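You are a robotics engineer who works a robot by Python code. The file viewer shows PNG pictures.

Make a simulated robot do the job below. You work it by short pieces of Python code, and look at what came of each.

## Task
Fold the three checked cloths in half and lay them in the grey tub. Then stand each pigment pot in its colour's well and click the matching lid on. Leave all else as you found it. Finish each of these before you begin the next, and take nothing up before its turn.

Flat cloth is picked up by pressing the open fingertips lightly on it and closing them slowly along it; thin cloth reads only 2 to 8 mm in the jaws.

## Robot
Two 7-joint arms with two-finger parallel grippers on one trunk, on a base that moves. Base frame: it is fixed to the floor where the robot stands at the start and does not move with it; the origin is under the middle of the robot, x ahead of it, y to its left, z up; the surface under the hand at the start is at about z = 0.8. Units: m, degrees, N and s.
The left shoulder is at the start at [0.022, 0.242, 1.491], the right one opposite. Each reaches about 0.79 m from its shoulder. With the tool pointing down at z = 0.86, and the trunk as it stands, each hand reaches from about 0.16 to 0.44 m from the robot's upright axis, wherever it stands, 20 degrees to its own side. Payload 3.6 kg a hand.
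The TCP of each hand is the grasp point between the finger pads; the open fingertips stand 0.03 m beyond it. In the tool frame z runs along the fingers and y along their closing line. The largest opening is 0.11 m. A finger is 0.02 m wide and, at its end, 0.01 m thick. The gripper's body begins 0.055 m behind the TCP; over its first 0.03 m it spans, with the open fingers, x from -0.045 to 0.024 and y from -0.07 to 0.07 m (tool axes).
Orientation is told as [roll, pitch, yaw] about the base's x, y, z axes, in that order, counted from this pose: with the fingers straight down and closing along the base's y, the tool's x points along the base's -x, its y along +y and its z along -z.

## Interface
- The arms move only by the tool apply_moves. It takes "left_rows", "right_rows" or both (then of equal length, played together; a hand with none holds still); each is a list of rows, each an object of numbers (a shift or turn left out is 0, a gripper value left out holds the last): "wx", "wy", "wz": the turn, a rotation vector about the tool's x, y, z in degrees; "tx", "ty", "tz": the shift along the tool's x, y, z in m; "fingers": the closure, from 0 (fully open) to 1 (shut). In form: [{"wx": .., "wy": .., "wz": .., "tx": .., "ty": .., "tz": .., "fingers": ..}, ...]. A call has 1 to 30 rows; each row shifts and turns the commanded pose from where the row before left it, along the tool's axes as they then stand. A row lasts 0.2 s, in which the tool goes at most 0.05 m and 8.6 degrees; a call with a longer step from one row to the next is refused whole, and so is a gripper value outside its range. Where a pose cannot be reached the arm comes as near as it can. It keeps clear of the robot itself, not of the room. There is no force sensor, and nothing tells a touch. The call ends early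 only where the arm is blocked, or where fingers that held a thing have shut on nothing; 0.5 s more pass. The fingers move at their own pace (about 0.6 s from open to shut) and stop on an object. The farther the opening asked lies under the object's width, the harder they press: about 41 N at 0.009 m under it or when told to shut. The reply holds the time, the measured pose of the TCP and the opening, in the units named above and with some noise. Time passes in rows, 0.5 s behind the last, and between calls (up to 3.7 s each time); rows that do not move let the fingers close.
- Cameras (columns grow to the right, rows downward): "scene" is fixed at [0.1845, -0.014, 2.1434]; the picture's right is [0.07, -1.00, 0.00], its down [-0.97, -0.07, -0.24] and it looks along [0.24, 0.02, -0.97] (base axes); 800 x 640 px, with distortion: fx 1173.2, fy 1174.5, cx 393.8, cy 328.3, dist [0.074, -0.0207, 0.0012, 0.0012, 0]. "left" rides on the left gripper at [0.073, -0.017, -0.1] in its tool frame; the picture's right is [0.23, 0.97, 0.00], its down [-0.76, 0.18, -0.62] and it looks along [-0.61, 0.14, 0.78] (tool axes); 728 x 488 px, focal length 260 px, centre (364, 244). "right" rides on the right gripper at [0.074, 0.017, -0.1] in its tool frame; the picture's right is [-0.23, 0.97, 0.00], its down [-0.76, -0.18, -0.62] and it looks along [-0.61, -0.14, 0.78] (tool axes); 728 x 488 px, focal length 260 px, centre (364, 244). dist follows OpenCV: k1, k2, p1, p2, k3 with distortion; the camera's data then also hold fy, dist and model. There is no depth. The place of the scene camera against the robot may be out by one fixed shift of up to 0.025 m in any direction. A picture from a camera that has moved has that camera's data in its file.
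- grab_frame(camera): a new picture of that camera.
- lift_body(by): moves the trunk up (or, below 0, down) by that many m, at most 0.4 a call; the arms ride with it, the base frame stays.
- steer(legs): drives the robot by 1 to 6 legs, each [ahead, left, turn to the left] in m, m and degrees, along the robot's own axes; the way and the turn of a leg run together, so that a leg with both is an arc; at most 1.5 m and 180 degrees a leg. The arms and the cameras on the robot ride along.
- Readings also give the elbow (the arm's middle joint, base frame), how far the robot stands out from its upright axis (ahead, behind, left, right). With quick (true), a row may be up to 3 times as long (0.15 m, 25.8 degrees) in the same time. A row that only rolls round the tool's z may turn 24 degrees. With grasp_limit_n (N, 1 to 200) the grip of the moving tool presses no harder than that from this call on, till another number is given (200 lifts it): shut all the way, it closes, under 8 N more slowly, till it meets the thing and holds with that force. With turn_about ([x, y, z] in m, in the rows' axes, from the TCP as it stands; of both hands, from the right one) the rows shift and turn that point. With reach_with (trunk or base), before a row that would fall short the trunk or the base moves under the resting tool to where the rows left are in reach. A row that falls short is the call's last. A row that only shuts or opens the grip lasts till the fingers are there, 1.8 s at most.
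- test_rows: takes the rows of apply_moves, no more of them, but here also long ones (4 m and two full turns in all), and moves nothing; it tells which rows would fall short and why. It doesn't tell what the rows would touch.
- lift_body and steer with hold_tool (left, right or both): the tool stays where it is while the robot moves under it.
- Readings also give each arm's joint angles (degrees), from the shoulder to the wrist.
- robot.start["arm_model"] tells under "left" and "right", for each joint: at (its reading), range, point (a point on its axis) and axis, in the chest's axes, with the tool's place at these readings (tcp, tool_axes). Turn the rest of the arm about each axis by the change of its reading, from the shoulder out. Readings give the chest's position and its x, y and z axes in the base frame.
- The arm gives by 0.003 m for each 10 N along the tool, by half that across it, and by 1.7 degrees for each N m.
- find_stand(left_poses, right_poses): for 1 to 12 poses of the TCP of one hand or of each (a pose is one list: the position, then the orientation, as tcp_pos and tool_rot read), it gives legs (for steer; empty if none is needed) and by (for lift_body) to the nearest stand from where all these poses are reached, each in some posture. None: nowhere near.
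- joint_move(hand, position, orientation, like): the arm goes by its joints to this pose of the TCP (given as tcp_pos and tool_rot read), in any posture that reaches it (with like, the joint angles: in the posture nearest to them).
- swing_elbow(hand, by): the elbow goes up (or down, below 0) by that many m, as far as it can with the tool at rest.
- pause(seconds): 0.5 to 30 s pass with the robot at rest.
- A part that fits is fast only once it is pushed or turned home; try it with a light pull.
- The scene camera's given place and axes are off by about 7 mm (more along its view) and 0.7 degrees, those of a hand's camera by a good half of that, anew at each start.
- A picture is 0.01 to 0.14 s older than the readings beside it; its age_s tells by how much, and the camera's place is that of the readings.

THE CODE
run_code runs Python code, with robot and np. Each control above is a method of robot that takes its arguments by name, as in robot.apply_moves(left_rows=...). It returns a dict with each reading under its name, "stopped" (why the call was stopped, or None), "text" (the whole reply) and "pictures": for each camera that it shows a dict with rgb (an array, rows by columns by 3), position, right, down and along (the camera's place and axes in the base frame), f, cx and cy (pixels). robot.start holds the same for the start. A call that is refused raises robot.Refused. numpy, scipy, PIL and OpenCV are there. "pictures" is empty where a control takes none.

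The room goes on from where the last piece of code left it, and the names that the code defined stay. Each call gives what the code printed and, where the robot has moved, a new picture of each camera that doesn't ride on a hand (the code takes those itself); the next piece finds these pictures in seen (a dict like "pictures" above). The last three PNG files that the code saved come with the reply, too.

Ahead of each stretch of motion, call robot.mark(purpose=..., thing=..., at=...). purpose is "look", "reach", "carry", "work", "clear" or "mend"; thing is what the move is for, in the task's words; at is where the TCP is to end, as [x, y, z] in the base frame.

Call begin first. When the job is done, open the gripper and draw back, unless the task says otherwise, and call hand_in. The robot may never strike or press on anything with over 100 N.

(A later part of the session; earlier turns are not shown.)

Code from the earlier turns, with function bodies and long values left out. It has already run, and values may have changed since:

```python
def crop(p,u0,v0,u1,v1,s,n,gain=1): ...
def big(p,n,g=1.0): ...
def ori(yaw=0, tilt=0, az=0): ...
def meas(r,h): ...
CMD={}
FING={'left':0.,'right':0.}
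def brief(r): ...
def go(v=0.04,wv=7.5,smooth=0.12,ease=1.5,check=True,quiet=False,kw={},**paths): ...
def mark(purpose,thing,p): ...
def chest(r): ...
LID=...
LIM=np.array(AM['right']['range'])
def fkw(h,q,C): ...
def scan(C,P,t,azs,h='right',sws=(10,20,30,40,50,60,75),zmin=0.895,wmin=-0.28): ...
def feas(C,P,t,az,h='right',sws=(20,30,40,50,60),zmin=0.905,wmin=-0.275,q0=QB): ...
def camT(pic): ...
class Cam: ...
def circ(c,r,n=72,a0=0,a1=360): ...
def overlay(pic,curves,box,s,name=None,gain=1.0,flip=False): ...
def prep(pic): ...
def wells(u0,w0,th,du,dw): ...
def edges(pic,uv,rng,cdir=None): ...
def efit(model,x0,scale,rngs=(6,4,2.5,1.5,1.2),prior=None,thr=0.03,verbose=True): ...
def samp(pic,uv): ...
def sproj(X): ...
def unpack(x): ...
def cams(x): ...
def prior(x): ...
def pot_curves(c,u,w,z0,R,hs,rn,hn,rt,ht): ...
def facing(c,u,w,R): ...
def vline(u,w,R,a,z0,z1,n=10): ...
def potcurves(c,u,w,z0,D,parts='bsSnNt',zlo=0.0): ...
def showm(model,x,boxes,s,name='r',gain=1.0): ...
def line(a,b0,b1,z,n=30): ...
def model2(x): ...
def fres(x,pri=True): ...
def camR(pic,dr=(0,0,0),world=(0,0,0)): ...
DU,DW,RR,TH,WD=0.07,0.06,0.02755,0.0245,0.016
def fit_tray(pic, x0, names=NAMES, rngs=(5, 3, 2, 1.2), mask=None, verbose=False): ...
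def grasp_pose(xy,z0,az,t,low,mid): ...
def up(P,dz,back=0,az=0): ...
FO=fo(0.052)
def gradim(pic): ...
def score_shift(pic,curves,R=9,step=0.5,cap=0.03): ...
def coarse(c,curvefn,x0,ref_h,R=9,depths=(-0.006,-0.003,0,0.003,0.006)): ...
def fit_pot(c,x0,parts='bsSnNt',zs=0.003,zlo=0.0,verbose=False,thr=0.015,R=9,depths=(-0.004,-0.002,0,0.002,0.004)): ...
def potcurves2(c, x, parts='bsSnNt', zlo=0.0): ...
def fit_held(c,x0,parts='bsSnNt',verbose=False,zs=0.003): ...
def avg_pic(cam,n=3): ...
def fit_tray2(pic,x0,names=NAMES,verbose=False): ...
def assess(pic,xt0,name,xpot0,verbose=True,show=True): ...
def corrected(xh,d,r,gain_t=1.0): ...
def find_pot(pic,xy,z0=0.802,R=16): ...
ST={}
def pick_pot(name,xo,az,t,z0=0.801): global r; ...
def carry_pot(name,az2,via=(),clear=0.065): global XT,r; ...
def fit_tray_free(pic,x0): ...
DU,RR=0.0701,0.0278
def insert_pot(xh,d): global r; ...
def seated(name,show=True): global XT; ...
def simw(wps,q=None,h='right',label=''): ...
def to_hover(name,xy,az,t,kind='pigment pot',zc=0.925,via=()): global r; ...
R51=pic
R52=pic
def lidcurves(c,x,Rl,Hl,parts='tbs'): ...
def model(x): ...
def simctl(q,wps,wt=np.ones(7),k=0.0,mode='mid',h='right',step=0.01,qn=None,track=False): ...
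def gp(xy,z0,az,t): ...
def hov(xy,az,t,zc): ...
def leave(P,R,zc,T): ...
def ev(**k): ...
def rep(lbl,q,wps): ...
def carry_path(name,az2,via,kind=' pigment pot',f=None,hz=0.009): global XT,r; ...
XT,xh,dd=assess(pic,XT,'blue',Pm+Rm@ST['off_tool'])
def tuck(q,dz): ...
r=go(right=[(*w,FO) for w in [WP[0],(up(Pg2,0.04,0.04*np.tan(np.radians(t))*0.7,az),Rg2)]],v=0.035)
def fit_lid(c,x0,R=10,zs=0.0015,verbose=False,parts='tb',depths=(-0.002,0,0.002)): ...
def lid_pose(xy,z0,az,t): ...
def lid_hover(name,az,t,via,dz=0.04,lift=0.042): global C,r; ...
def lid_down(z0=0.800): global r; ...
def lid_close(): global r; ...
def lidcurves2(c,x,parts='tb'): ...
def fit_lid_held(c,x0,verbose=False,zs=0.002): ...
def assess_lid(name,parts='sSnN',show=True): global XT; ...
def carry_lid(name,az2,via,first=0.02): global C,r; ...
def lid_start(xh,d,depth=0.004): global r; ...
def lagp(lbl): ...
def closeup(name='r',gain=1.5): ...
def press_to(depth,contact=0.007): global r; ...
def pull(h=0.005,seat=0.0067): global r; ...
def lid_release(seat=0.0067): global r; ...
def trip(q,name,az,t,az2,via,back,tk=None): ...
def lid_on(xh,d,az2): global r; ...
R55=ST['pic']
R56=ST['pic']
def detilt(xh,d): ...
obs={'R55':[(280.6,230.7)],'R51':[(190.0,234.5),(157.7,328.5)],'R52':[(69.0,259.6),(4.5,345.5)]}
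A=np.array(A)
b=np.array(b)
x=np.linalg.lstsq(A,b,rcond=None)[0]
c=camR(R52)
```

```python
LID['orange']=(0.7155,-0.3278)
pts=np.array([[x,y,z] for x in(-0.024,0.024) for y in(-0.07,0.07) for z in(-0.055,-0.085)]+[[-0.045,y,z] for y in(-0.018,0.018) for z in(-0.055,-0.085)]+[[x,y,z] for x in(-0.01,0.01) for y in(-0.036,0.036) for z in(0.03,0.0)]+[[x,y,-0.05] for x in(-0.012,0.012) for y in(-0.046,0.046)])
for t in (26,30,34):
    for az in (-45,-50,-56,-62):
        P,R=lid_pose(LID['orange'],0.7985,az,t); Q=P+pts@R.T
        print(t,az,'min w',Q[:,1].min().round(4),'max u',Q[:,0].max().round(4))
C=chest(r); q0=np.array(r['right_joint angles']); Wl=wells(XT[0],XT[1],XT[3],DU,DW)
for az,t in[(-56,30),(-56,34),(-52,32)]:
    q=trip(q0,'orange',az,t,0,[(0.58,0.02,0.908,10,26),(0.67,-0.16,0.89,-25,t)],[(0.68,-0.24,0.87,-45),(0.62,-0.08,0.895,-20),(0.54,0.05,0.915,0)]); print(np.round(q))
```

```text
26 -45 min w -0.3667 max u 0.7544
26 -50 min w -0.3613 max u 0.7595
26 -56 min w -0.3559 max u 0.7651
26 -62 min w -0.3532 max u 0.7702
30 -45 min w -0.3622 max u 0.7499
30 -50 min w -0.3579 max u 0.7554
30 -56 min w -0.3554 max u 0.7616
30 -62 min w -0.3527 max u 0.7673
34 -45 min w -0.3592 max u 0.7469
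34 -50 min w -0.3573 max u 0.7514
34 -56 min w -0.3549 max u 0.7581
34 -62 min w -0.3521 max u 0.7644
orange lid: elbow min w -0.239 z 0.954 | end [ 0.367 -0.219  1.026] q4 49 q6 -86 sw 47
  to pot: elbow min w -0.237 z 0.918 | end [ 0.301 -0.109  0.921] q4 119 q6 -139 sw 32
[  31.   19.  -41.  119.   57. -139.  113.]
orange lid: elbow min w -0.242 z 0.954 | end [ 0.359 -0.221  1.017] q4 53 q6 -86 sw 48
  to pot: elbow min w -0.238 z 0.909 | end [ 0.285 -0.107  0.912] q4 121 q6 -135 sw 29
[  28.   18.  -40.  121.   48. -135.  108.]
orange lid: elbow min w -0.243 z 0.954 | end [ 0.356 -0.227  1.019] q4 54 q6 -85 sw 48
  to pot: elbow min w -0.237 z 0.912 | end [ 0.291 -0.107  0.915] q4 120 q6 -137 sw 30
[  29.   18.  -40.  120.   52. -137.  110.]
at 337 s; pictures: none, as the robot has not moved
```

```python
print(LIM)
xl=lid_hover('orange',-57,30,via=[(0.58,0.02,0.908,10,26),(0.67,-0.16,0.89,-25,30)],dz=0.04,lift=0.024); brief(r); R57=ST['pic']; big(R57,'b',1.3)
```

```text
[[ -66.  170.]
 [ -23.  147.]
 [-147.  147.]
 [   2.  144.]
 [-164.  164.]
 [-164.  164.]
 [-172.  172.]]
sim elbow -0.239 0.954
left p [0.3904 0.4406 0.9698] err mm [-0.2 -0.3  0.3] rot err 0.1 w 0.0507 elb [0.157 0.618 1.058] q [64.9, 36.5, -56.2, 116.7, 110.2, -136.6, 26.1]
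right p [ 0.7015 -0.3053  0.8753] err mm [0.3 0.6 0.5] rot err 0.1 w 0.0507 elb [ 0.36  -0.228  1.026] q [44.6, 44.9, -10.9, 59.6, 46.5, -99.0, 91.7]
t 340.1 base [-0.0015  0.1379] hd 18.4 chest [0.0487 0.152  1.1927] pitch 8.2 out [0.58, 0.29, 0.48, 0.67]
fit: n 75 median |res| px 0.19
orange lid [ 0.7161 -0.3274  0.798 ]
left p [0.3904 0.4406 0.9698] err mm [-0.2 -0.3  0.3] rot err 0.1 w 0.0507 elb [0.157 0.618 1.058] q [64.9, 36.5, -56.2, 116.7, 110.2, -136.6, 26.1]
right p [ 0.7015 -0.3053  0.8753] err mm [0.3 0.6 0.5] rot err 0.1 w 0.0507 elb [ 0.36  -0.228  1.026] q [44.6, 44.9, -10.9, 59.6, 46.5, -99.0, 91.7]
t 340.1 base [-0.0015  0.1379] hd 18.4 chest [0.0487 0.152  1.1927] pitch 8.2 out [0.58, 0.29, 0.48, 0.67]
at 340 s; pictures: scene, r.png, b.png
```

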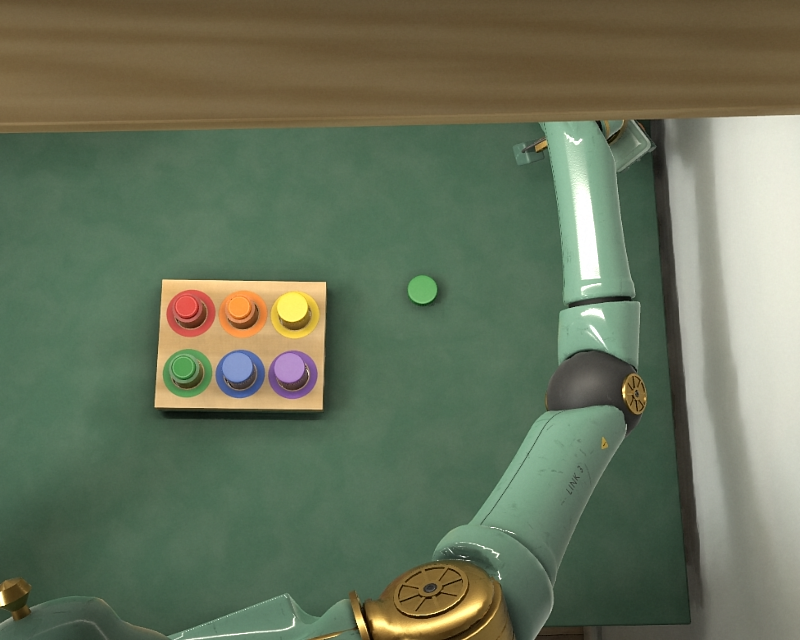

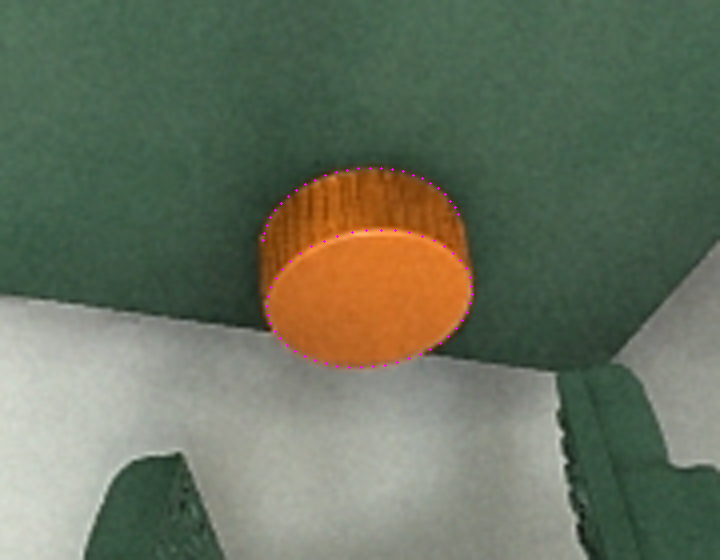

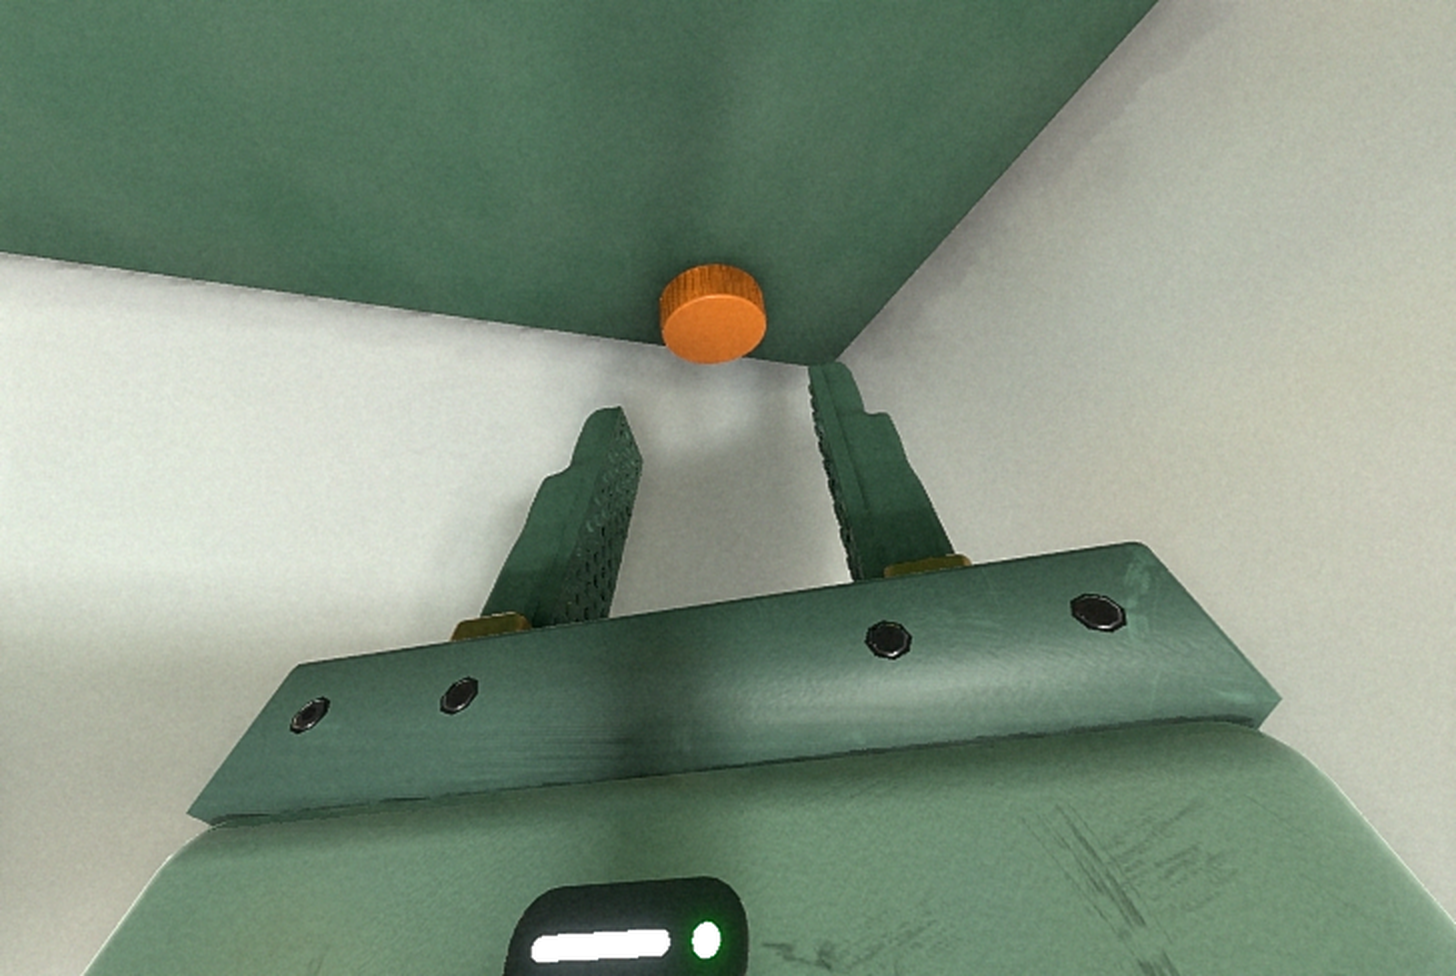

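```python
lid_down(z0=0.798); brief(r)
```

```text
fit: n 75 median |res| px 0.16
lid at grasp [ 0.7165 -0.3274  0.7969] wanted-measured mm [-0.4 -0.1 -2.4] track [0.8 0.1 1.3]
left p [0.3905 0.4404 0.9699] err mm [-0.1 -0.5  0.4] rot err 0.1 w 0.0507 elb [0.157 0.618 1.058] q [64.9, 36.5, -56.2, 116.7, 110.2, -136.6, 26.1]
right p [ 0.7089 -0.3151  0.8331] err mm [0.8 0.1 1.3] rot err 0.2 w 0.0507 elb [ 0.37  -0.215  1.027] q [47.4, 42.8, -14.5, 47.9, 41.1, -86.4, 86.0]
t 341.2 base [-0.0015  0.1379] hd 18.4 chest [0.0488 0.1519 1.1927] pitch 8.2 out [0.59, 0.29, 0.48, 0.68]
at 341 s; pictures: scene, r.png
```

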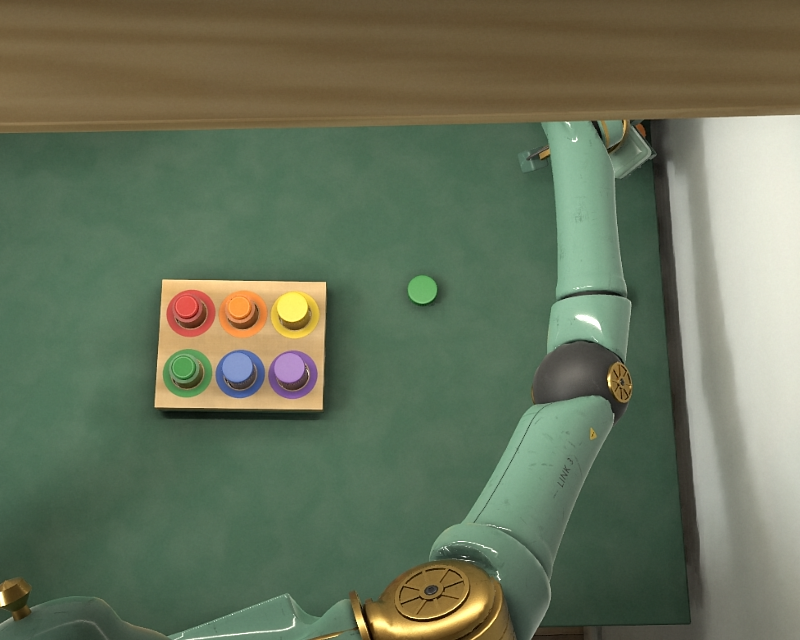

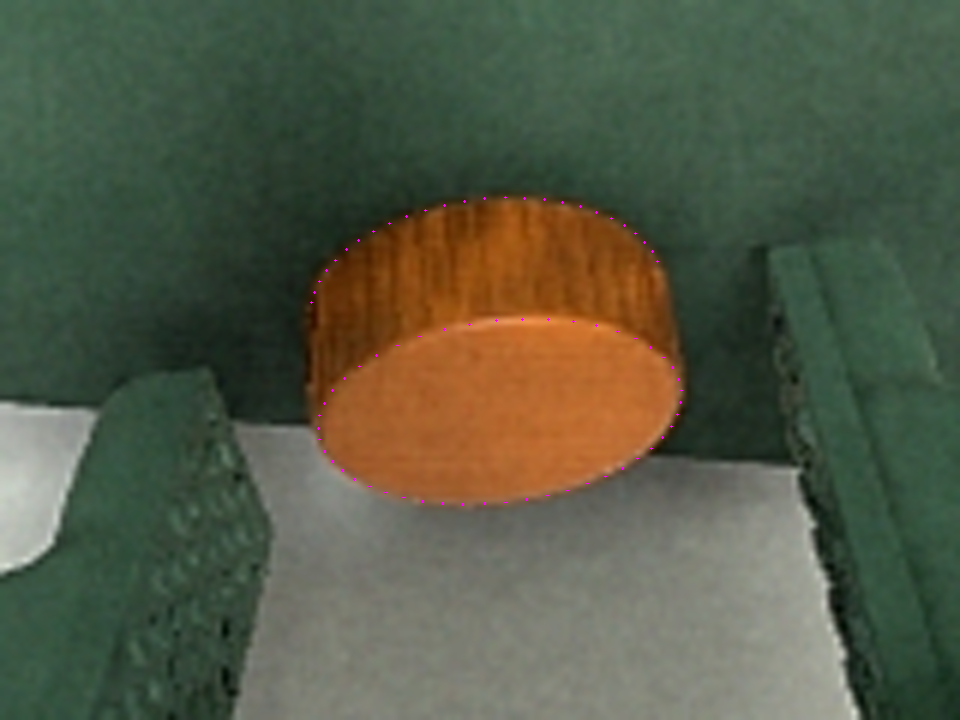

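```python
lid_close(); p=closeup(); print(np.round(ST['off_tool']*1000,1))
```

```text
width 0.0333 track [0.6 0.5 1. ]
[ 4.2 -0.  37.3]
at 342 s; pictures: scene, r.png
```

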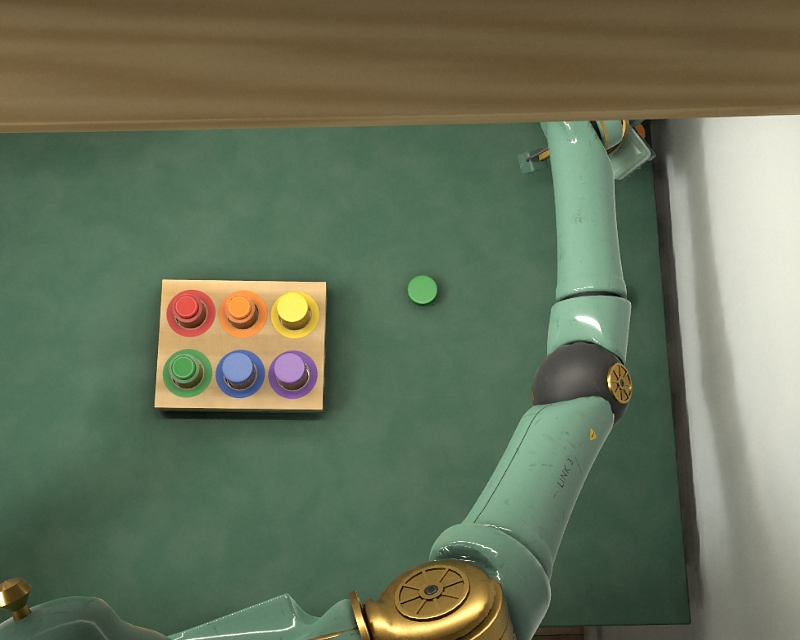

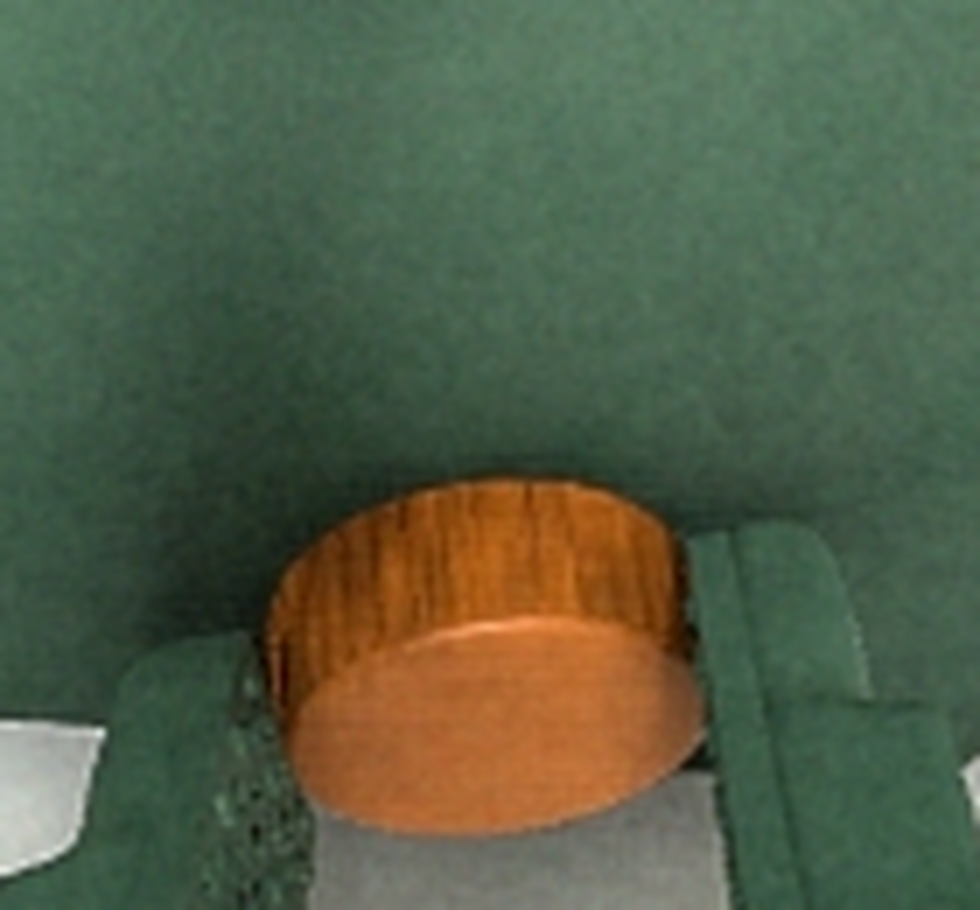

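```python
xh,d=carry_lid('orange',0,via=[(0.68,-0.24,0.87,-45),(0.62,-0.08,0.895,-20),(0.54,0.05,0.915,0)])
```

```text
sim elbow -0.234 0.916 [  30.   16.  -37.  121.   59. -145.  113.] Ph [0.4878 0.1349 0.8984]
left p [0.3903 0.4406 0.9698] err mm [-0.3 -0.3  0.3] rot err 0.1 w 0.0507 elb [0.157 0.618 1.058] q [64.9, 36.5, -56.2, 116.7, 110.3, -136.6, 26.2]
right p [0.488  0.1342 0.8983] err mm [ 0.3 -0.7 -0.1] rot err 0.3 w 0.0337 elb [ 0.297 -0.098  0.918] q [30.7, 16.9, -38.1, 121.0, 59.8, -144.9, 114.2]
t 346.7 base [-0.0015  0.1379] hd 18.4 chest [0.0487 0.1521 1.1925] pitch 8.2 out [0.51, 0.29, 0.48, 0.39]
fit: n 187 median |res| px 0.30
fit: n 77 median |res| px 0.11
fit: n 92 median |res| px 0.24
tray [ 0.4665  0.1366  0.8261 -0.0358  0.0106  0.0066] pot-well mm [0.3 1. ] lid [0.5026 0.1352 0.8634] tilt [-0.6 -0. ] pot top - lid bottom mm [-0.7  1.1 -7.2] in hand [ 5.   1.1 37.5]
at 347 s; pictures: scene, r.png
```

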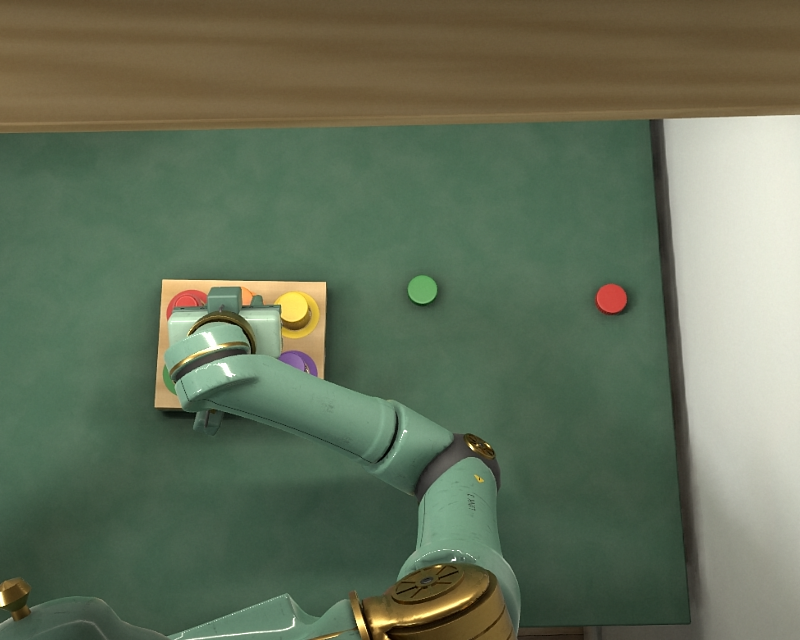

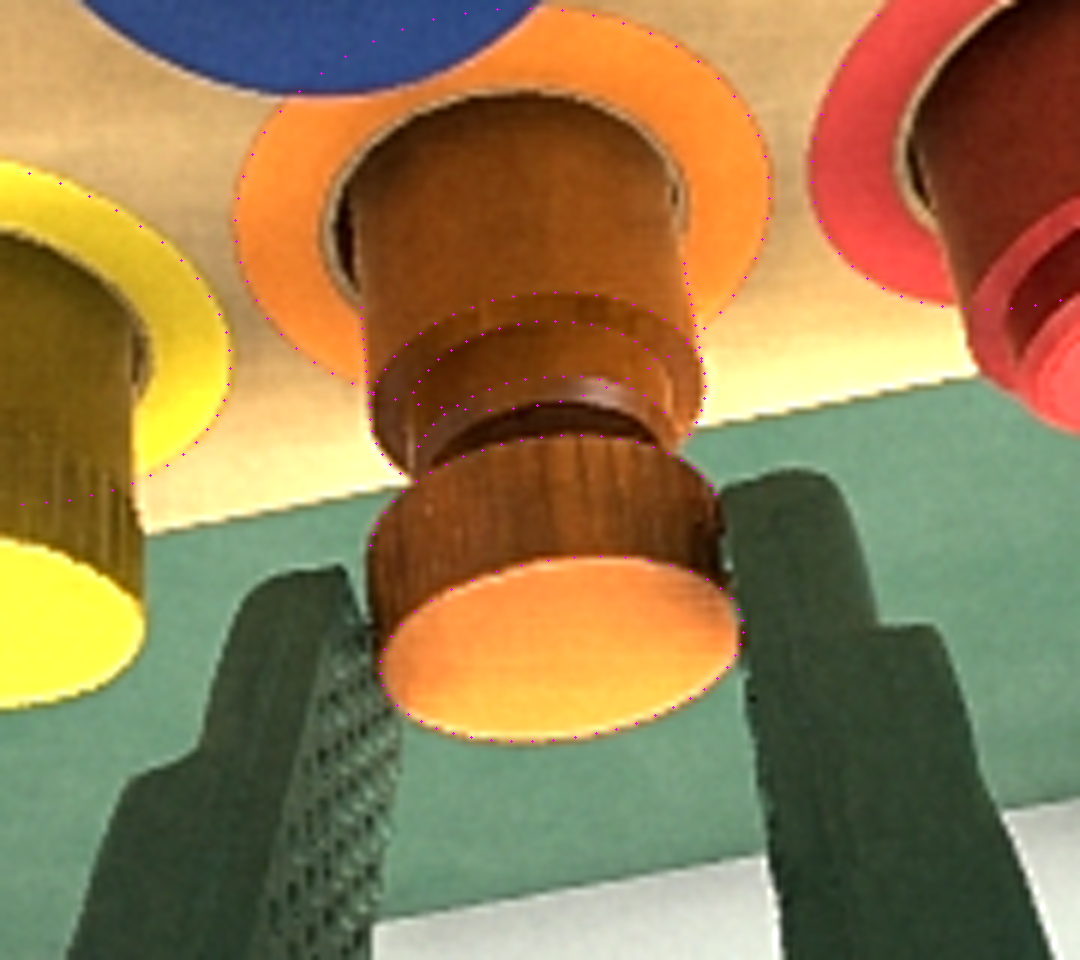

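```python
ok=lid_on(xh,d,0); print(ok)
```

```text
half on: lag mm [-0.  -0.4  0.5] depth 3.5 rot err 0.3 width 0.0337
press 16: lag mm [-1.8 -0.3  8.8] depth 7.7 rot err 0.9 width 0.0337
pull: lag mm [ 0.3 -1.2  0.3] depth 1.6 rot err 0.1 width 0.0337
True
at 350 s; pictures: scene, r.png
```

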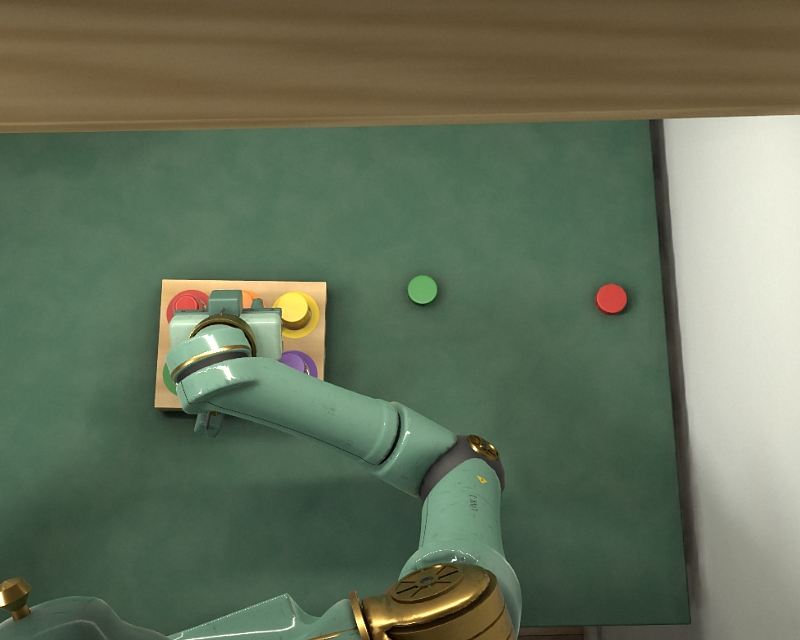

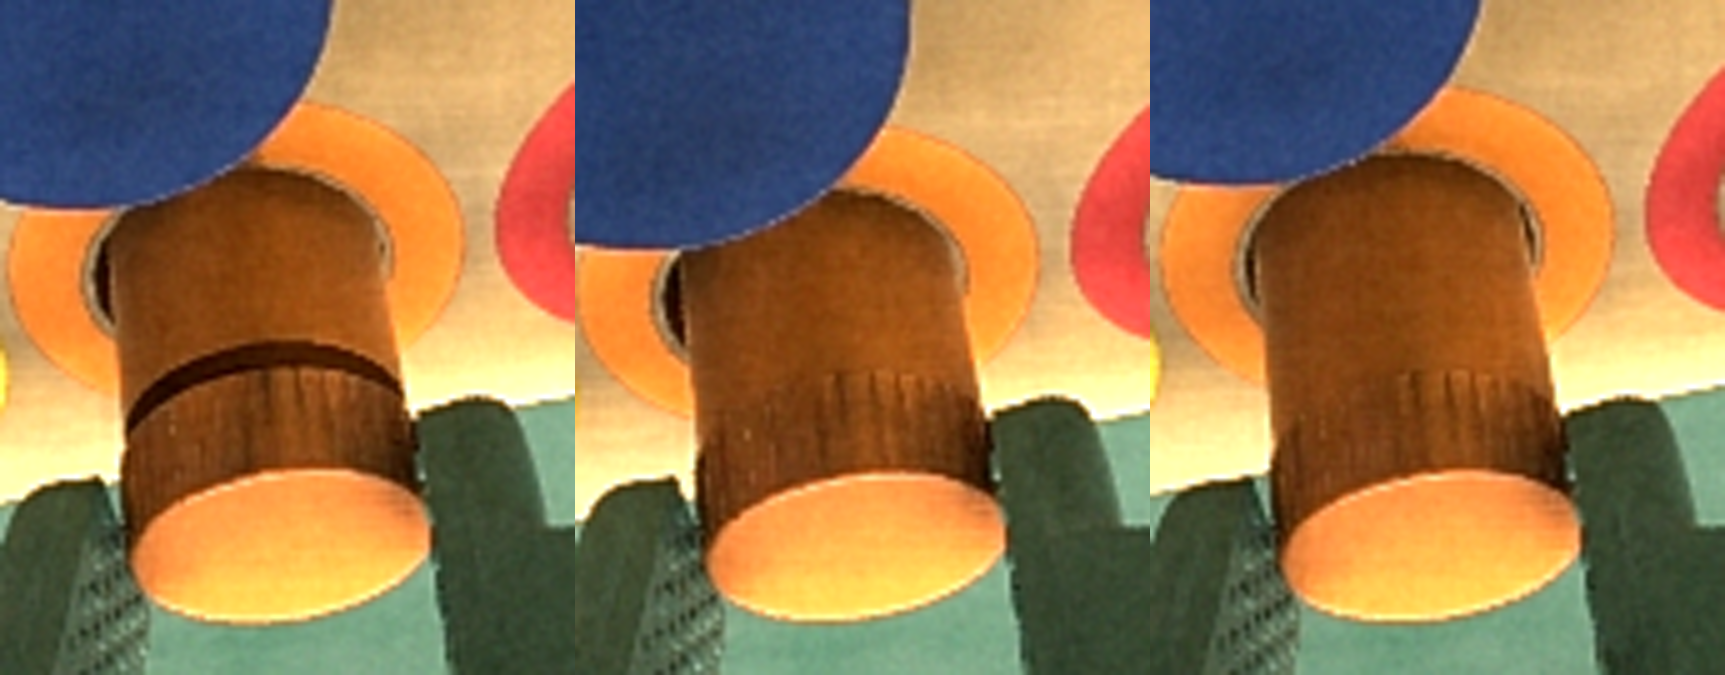

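```python
lid_release(ST['seat']); p=closeup(); brief(r)
C=chest(r); q0=np.array(r['right_joint angles']); Wl=wells(XT[0],XT[1],XT[3],DU,DW)
print('--- red first')
for az,t,az2 in[(5,18,35),(0,22,20),(-10,25,15),(-20,25,10),(-20,30,10),(10,25,20)]:
    print(az,t,az2); q=trip(q0,'red',az,t,az2,[(0.50,0.02,0.908,az*0.3,(t+30)/2),(0.505,-0.15,0.89,az*0.7,t)],[(0.51,-0.15,0.88,az*0.7),(0.51,0.02,0.91,az2*0.5),(0.50,0.12,0.91,az2)])
print('--- green first')
for az,t,az2 in[(10,15,40),(0,22,20),(10,25,25)]:
    print(az,t,az2); q=trip(q0,'green',az,t,az2,[(0.50,0.03,0.908,az*0.3,(t+30)/2)],[(0.50,0.0,0.905,az),(0.45,0.11,0.91,az2*0.8)])
```

```text
set down: lag mm [ 0.7 -0.5  1.1] depth 7.0 rot err 0.2 width 0.0337
left p [0.3903 0.4407 0.9699] err mm [-0.3 -0.2  0.4] rot err 0.1 w 0.0507 elb [0.158 0.617 1.058] q [65.1, 36.5, -56.2, 116.7, 110.4, -136.7, 26.3]
right p [0.487  0.1359 0.8831] err mm [0.4 0.  0.1] rot err 0.2 w 0.0476 elb [ 0.299 -0.107  0.92 ] q [30.9, 18.9, -40.8, 119.7, 56.9, -139.3, 113.1]
t 351.4 base [-0.0015  0.1379] hd 18.4 chest [0.0487 0.152  1.1921] pitch 8.2 out [0.51, 0.29, 0.48, 0.4]
--- red first
5 18 35
red lid: elbow min w -0.311 z 0.917 | end [ 0.158 -0.296  0.972] q4 104 q6 -102 sw 51
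  to pot: elbow min w -0.304 z 0.943 | end [ 0.336 -0.081  0.943] q4 108 q6 -131 sw 33
0 22 20
red lid: elbow min w -0.319 z 0.917 | end [ 0.142 -0.307  0.983] q4 107 q6 -92 sw 57
  to pot: elbow min w -0.314 z 0.942 | end [ 0.335 -0.081  0.942] q4 110 q6 -132 sw 35
-10 25 15
red lid: elbow min w -0.325 z 0.917 | end [ 0.133 -0.314  0.992] q4 110 q6 -87 sw 61
  to pot: elbow min w -0.320 z 0.938 | end [ 0.33  -0.079  0.938] q4 111 q6 -132 sw 34
-20 25 10
red lid: elbow min w -0.323 z 0.917 | end [ 0.139 -0.312  0.989] q4 111 q6 -91 sw 60
  to pot: elbow min w -0.318 z 0.941 | end [ 0.336 -0.076  0.943] q4 110 q6 -134 sw 36
-20 30 10
red lid: elbow min w -0.339 z 0.917 | end [ 0.128 -0.33   1.013] q4 114 q6 -80 sw 70
  to pot: elbow min w -0.335 z 0.929 | end [ 0.318 -0.077  0.93 ] q4 113 q6 -131 sw 33
10 25 20
red lid: elbow min w -0.332 z 0.917 | end [ 0.131 -0.32   1.   ] q4 105 q6 -83 sw 63
  to pot: elbow min w -0.327 z 0.939 | end [ 0.33  -0.087  0.939] q4 112 q6 -129 sw 35
--- green first
10 15 40
green lid: elbow min w -0.263 z 0.917 | end [ 0.243 -0.253  0.954] q4 115 q6 -115 sw 48
  to pot: elbow min w -0.258 z 0.951 | end [ 0.344 -0.099  0.951] q4 118 q6 -136 sw 41
0 22 20
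green lid: elbow min w -0.275 z 0.917 | end [ 0.232 -0.268  0.963] q4 120 q6 -107 sw 53
  to pot: elbow min w -0.271 z 0.951 | end [ 0.346 -0.099  0.952] q4 121 q6 -137 sw 44
10 25 25
green lid: elbow min w -0.297 z 0.917 | end [ 0.224 -0.288  0.978] q4 121 q6 -95 sw 59
  to pot: elbow min w -0.293 z 0.932 | end [ 0.319 -0.101  0.932] q4 123 q6 -135 sw 37
at 351 s; pictures: scene, r.png
```

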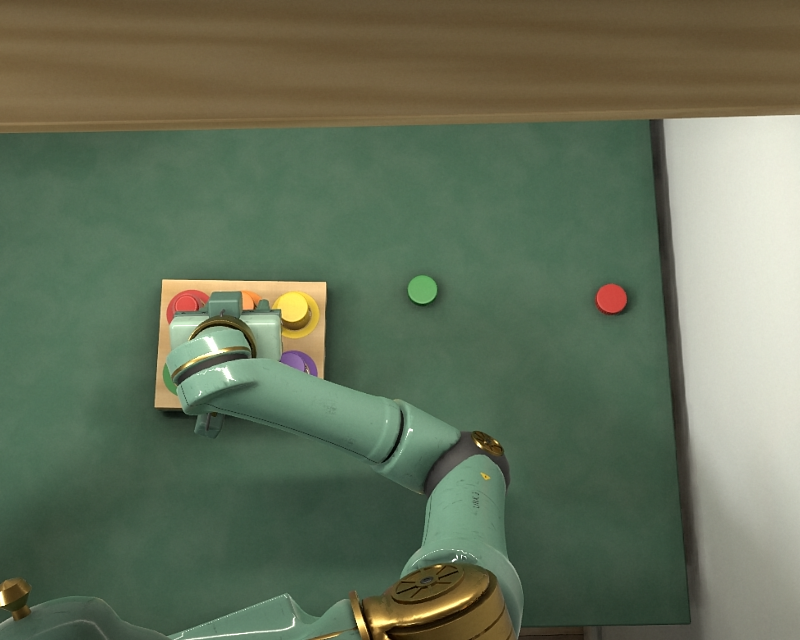

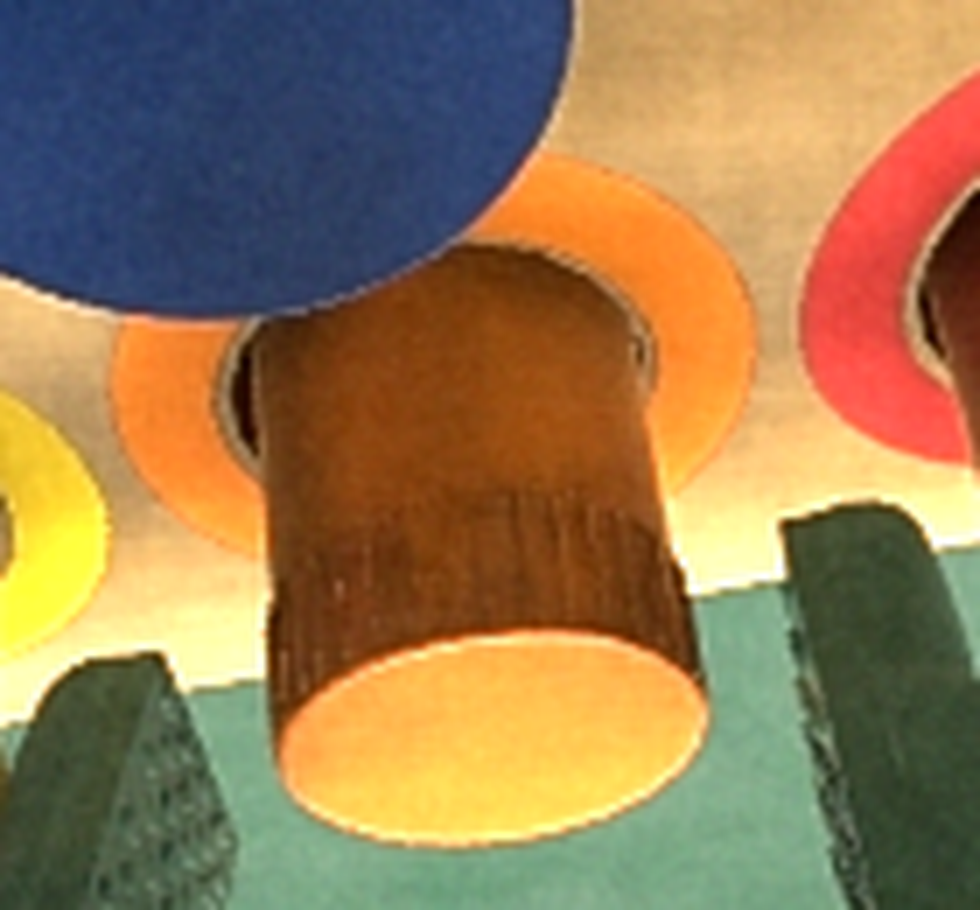

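```python
def clear(name,az,t):
    P,R=lid_pose(LID[name],0.80,az,t); Q=P+pts@R.T; return Q[:,1].min()
c=camR(R51); xr,_=fit_lid(c,[0.511,-0.296,0.8],R=10) if False else (None,None)
for t in (5,10,15):
    for az in (-20,-35,-50):
        p,R,_=fkw('right',q0,C); Pg,Rg=lid_pose(LID['red'],0.80,az,t)
        w=[(up(p,0.024),R),(np.array([0.50,0.02,0.908]),ori(az*0.2,(t+20)/2,az*0.2)),(np.array([0.505,-0.15,0.89]),ori(az*0.6,t,az*0.6)),(up(Pg,0.035),Rg),(Pg,Rg)]
        rep(f't{t} az{az} body {clear("red",az,t):.3f}',q0,w)
```

```text
t5 az-20 body -0.368: elbow min w -0.315 z 0.913 | end [ 0.207 -0.298  0.983] q4 96 q6 -120 sw 52
t5 az-35 body -0.363: elbow min w -0.320 z 0.910 | end [ 0.209 -0.305  0.992] q4 96 q6 -119 sw 55
t5 az-50 body -0.354: elbow min w -0.331 z 0.907 | end [ 0.212 -0.318  1.009] q4 96 q6 -115 sw 61
t10 az-20 body -0.365: elbow min w -0.305 z 0.913 | end [ 0.191 -0.289  0.97 ] q4 101 q6 -117 sw 48
t10 az-35 body -0.359: elbow min w -0.314 z 0.911 | end [ 0.195 -0.3    0.981] q4 101 q6 -116 sw 53
t10 az-50 body -0.348: elbow min w -0.324 z 0.908 | end [ 0.202 -0.311  0.996] q4 100 q6 -115 sw 58
t15 az-20 body -0.362: elbow min w -0.304 z 0.914 | end [ 0.174 -0.29   0.967] q4 105 q6 -111 sw 50
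t15 az-35 body -0.354: elbow min w -0.309 z 0.912 | end [ 0.181 -0.296  0.975] q4 105 q6 -112 sw 52
t15 az-50 body -0.343: elbow min w -0.319 z 0.910 | end [ 0.192 -0.307  0.989] q4 104 q6 -114 sw 57
at 351 s; pictures: none, as the robot has not moved
```

```python
def simred(q0,az,t,az2,tp,zt):
    p,R,_=fkw('right',q0,C); Pg,Rg=lid_pose(LID['red'],0.80,az,t); Pw,Rw=lid_pose(Wl['red'],0.849,az2,t)
    print(f'== az{az} t{t} az2 {az2} tp{tp} zt{zt} body {clear("red",az,t):.3f}')
    q=rep(' to tuck',q0,[(up(p,0.024),R),(np.array([0.50,0.03,0.908]),ori(az*0.2,(t+30)/2,az*0.2)),(np.array(tp),ori(az*0.6,t,az*0.6))])
    q=tuck(q,zt-fkw('right',q,C)[2][3][2]); print('  after tuck',np.round(q),np.round(fkw('right',q,C)[2][3],3))
    q=rep(' to lid',q,[(up(Pg,0.04),Rg),(Pg,Rg)])
    q=rep(' to pot',q,[(up(Pg,0.02),Rg),(np.array([0.51,-0.15,0.88]),ori(az*0.6,t,az*0.6)),(np.array([0.51,0.01,0.91]),ori(az2*0.2,t,az2*0.2)),(np.array([0.50,0.13,0.91]),ori(az2*0.8,t,az2*0.8)),(up(Pw,0.02),Rw),(Pw,Rw)]); print(np.round(q))
    return q
for az,t in[(-40,15),(-40,20),(-50,15)]:
    for tp,zt in[((0.505,-0.10,0.89),0.915),((0.505,-0.16,0.885),0.915)]:
        q=simred(q0,az,t,25,tp,zt)
```

```text
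== az-40 t15 az2 25 tp(0.505, -0.1, 0.89) zt0.915 body -0.351
 to tuck: elbow min w -0.276 z 0.914 | end [ 0.266 -0.276  0.987] q4 123 q6 -135 sw 54
  after tuck [  14.   26.    7.  123.   94. -166.  122.] [ 0.242 -0.184  0.914]
 to lid: elbow min w -0.272 z 0.921 | end [ 0.189 -0.258  0.942] q4 105 q6 -122 sw 39
 to pot: elbow min w -0.263 z 0.941 | end [ 0.359 -0.081  0.962] q4 105 q6 -133 sw 40
[  46.   18.  -46.  105.   80. -133.   94.]
== az-40 t15 az2 25 tp(0.505, -0.16, 0.885) zt0.915 body -0.351
 to tuck: elbow min w -0.298 z 0.914 | end [ 0.23  -0.298  0.992] q4 121 q6 -127 sw 56
  after tuck [  10.   26.   19.  121.   86. -155.  102.] [ 0.222 -0.197  0.914]
 to lid: elbow min w -0.258 z 0.920 | end [ 0.191 -0.246  0.934] q4 105 q6 -124 sw 35
 to pot: elbow min w -0.250 z 0.931 | end [ 0.359 -0.081  0.962] q4 105 q6 -133 sw 40
[  46.   18.  -46.  105.   80. -133.   94.]
== az-40 t20 az2 25 tp(0.505, -0.1, 0.89) zt0.915 body -0.346
 to tuck: elbow min w -0.272 z 0.915 | end [ 0.256 -0.272  0.977] q4 126 q6 -134 sw 52
  after tuck [  12.   27.    5.  126.   79. -153.  111.] [ 0.231 -0.192  0.914]
 to lid: elbow min w -0.270 z 0.920 | end [ 0.174 -0.26   0.941] q4 108 q6 -116 sw 41
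 to pot: elbow min w -0.264 z 0.932 | end [ 0.34  -0.083  0.946] q4 109 q6 -131 sw 36
[  41.   17.  -43.  109.   71. -131.   90.]
== az-40 t20 az2 25 tp(0.505, -0.16, 0.885) zt0.915 body -0.346
 to tuck: elbow min w -0.299 z 0.915 | end [ 0.22  -0.299  0.988] q4 124 q6 -123 sw 56
  after tuck [   7.   26.   18.  124.   75. -144.   94.] [ 0.208 -0.204  0.913]
 to lid: elbow min w -0.245 z 0.917 | end [ 0.178 -0.239  0.927] q4 108 q6 -119 sw 35
 to pot: elbow min w -0.241 z 0.914 | end [ 0.339 -0.083  0.945] q4 109 q6 -131 sw 36
[  41.   17.  -43.  109.   71. -131.   90.]
== az-50 t15 az2 25 tp(0.505, -0.1, 0.89) zt0.915 body -0.343
 to tuck: elbow min w -0.280 z 0.912 | end [ 0.273 -0.28   0.995] q4 123 q6 -135 sw 56
  after tuck [  15.   25.    6.  123.  103. -176.  137.] [ 0.245 -0.179  0.914]
 to lid: elbow min w -0.275 z 0.913 | end [ 0.195 -0.262  0.946] q4 104 q6 -124 sw 41
 to pot: elbow min w -0.266 z 0.946 | end [ 0.359 -0.081  0.962] q4 105 q6 -133 sw 40
[  46.   18.  -46.  105.   80. -133.   94.]
== az-50 t15 az2 25 tp(0.505, -0.16, 0.885) zt0.915 body -0.343
 to tuck: elbow min w -0.298 z 0.912 | end [ 0.235 -0.298  0.993] q4 121 q6 -129 sw 56
  after tuck [  10.   26.   17.  121.   87. -158.  110.] [ 0.225 -0.198  0.915]
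 to lid: elbow min w -0.269 z 0.922 | end [ 0.196 -0.256  0.942] q4 104 q6 -125 sw 39
 to pot: elbow min w -0.260 z 0.941 | end [ 0.359 -0.081  0.962] q4 105 q6 -133 sw 40
[  46.   18.  -46.  105.   80. -133.   94.]
at 351 s; pictures: none, as the robot has not moved
```

```python
az,t=-40,20
Pg,Rg=lid_pose(LID['red'],0.80,az,t); mark('reach','red lid',Pg)
P,R=CMD['right']
r=go(right=[(up(P,0.024),R,FING['right']),(np.array([0.50,0.03,0.908]),ori(-8,25,-8),FO),(np.array([0.505,-0.11,0.89]),ori(-24,t,-24),FO)],v=0.038,smooth=0.08)
print([k for k in r if 'elbow' in k]); ez=r['right_elbow'][2] if 'right_elbow' in r else None; print(ez)
```

```text
left p [0.3904 0.4407 0.9699] err mm [-0.2 -0.2  0.4] rot err 0.1 w 0.0507 elb [0.157 0.617 1.058] q [64.9, 36.5, -56.2, 116.7, 110.3, -136.6, 26.2]
right p [ 0.5056 -0.1112  0.8901] err mm [ 0.6 -1.2  0.1] rot err 0.3 w 0.0507 elb [ 0.243 -0.262  0.963] q [9.5, 43.2, -1.7, 125.9, 80.9, -136.6, 114.1]
t 353.7 base [-0.0015  0.1379] hd 18.4 chest [0.0486 0.1518 1.1925] pitch 8.2 out [0.51, 0.29, 0.48, 0.53]
['left_elbow', 'right_elbow']
0.963
at 354 s; pictures: scene
```

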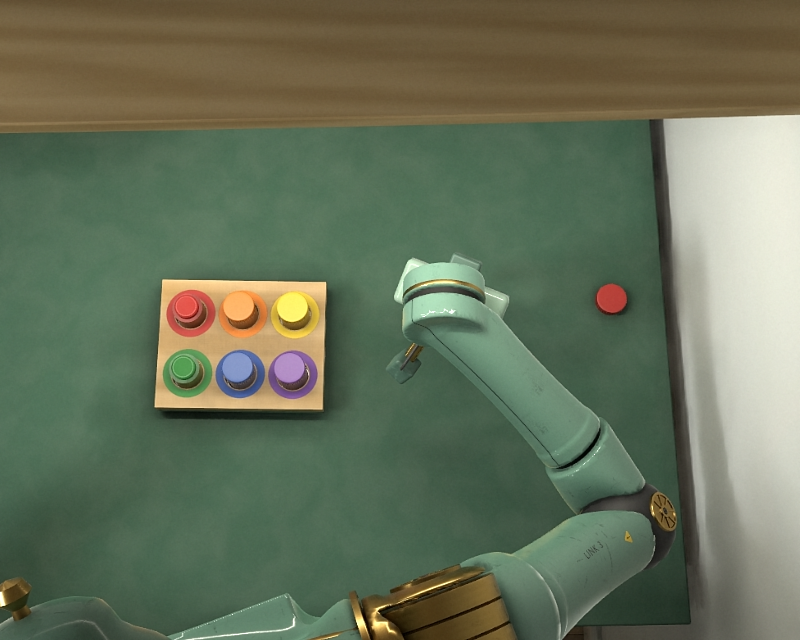

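```python
r=robot.swing_elbow(hand='right',by=0.915-r['right_elbow'][2]); brief(r); print(r['stopped'])
Pm,Rm=meas(r,'right'); assert np.linalg.norm(Pm-CMD['right'][0])<0.004
xl=lid_hover('red',-40,20,via=[],dz=0.04,lift=0); R58=ST['pic']; big(R58,'b',1.3)
```

```text
left p [0.3903 0.4409 0.9699] err mm [-0.3  0.   0.4] rot err 0.1 w 0.0507 elb [0.157 0.617 1.058] q [64.9, 36.5, -56.2, 116.7, 110.2, -136.6, 26.2]
right p [ 0.5054 -0.1101  0.8911] err mm [ 0.4 -0.1  1.1] rot err 0.2 w 0.0507 elb [ 0.227 -0.192  0.913] q [10.8, 25.9, 7.9, 125.9, 79.0, -152.4, 108.3]
t 354.6 base [-0.0015  0.1379] hd 18.4 chest [0.0486 0.1521 1.1926] pitch 8.2 out [0.51, 0.29, 0.48, 0.45]
None
sim elbow -0.264 0.919
left p [0.3904 0.4406 0.9699] err mm [-0.2 -0.3  0.4] rot err 0.1 w 0.0507 elb [0.157 0.617 1.058] q [64.9, 36.5, -56.2, 116.7, 110.2, -136.6, 26.1]
right p [ 0.4991 -0.2856  0.8755] err mm [ 0.9 -0.3  0.1] rot err 0.3 w 0.0507 elb [ 0.182 -0.26   0.943] q [-2.7, 34.9, 32.4, 113.9, 71.8, -129.0, 88.3]
t 356.9 base [-0.0015  0.1379] hd 18.4 chest [0.0486 0.1517 1.1926] pitch 8.2 out [0.51, 0.29, 0.48, 0.59]
fit: n 75 median |res| px 0.16
red lid [ 0.5101 -0.2952  0.8005]
at 357 s; pictures: scene, r.png, b.png
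```

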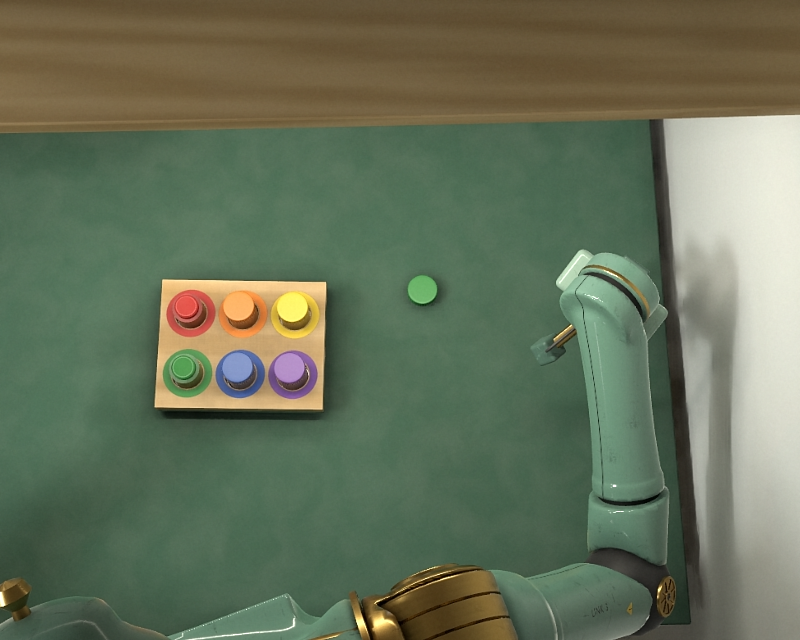

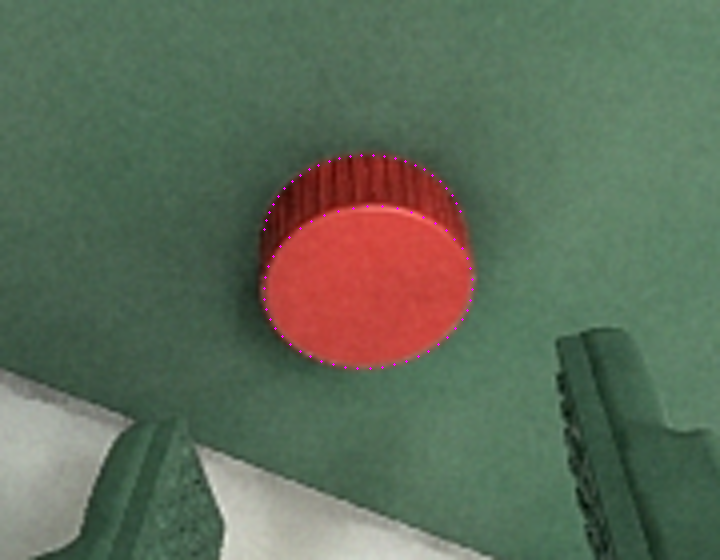

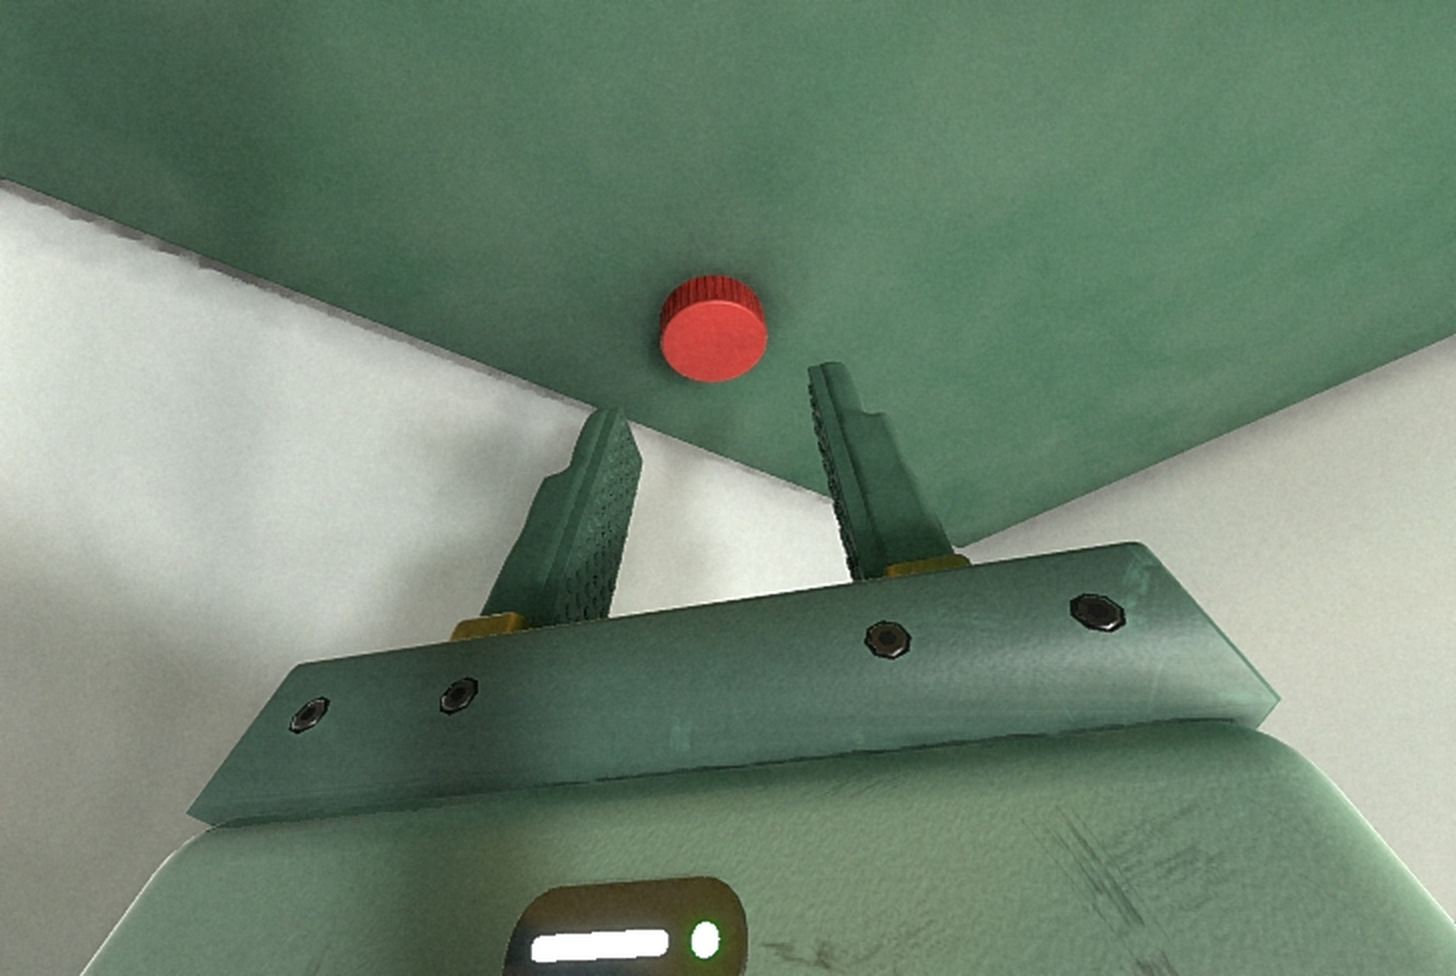

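```python
lid_down(z0=0.800)
if np.abs(ST['corr']).max()<0.004:
    lid_close(); p=closeup('b'); print(np.round(ST['off_tool']*1000,1))
brief(r)
```

```text
fit: n 75 median |res| px 0.18
lid at grasp [ 0.51   -0.2953  0.7997] wanted-measured mm [-1.3 -0.6 -0.5] track [1.1 0.6 0.2]
width 0.0337 track [1.1 0.2 0.9]
[ 3.2  0.  36.2]
left p [0.3904 0.4406 0.9699] err mm [-0.2 -0.3  0.4] rot err 0.1 w 0.0507 elb [0.157 0.617 1.058] q [64.8, 36.5, -56.2, 116.7, 110.2, -136.6, 26.1]
right p [ 0.5027 -0.2896  0.8348] err mm [1.1 0.2 0.9] rot err 0.3 w 0.0337 elb [ 0.175 -0.253  0.936] q [-3.6, 32.8, 30.0, 108.6, 62.5, -117.8, 81.1]
t 359.1 base [-0.0015  0.1379] hd 18.4 chest [0.0486 0.1517 1.1926] pitch 8.2 out [0.51, 0.29, 0.48, 0.59]
at 359 s; pictures: scene, r.png, b.png
```

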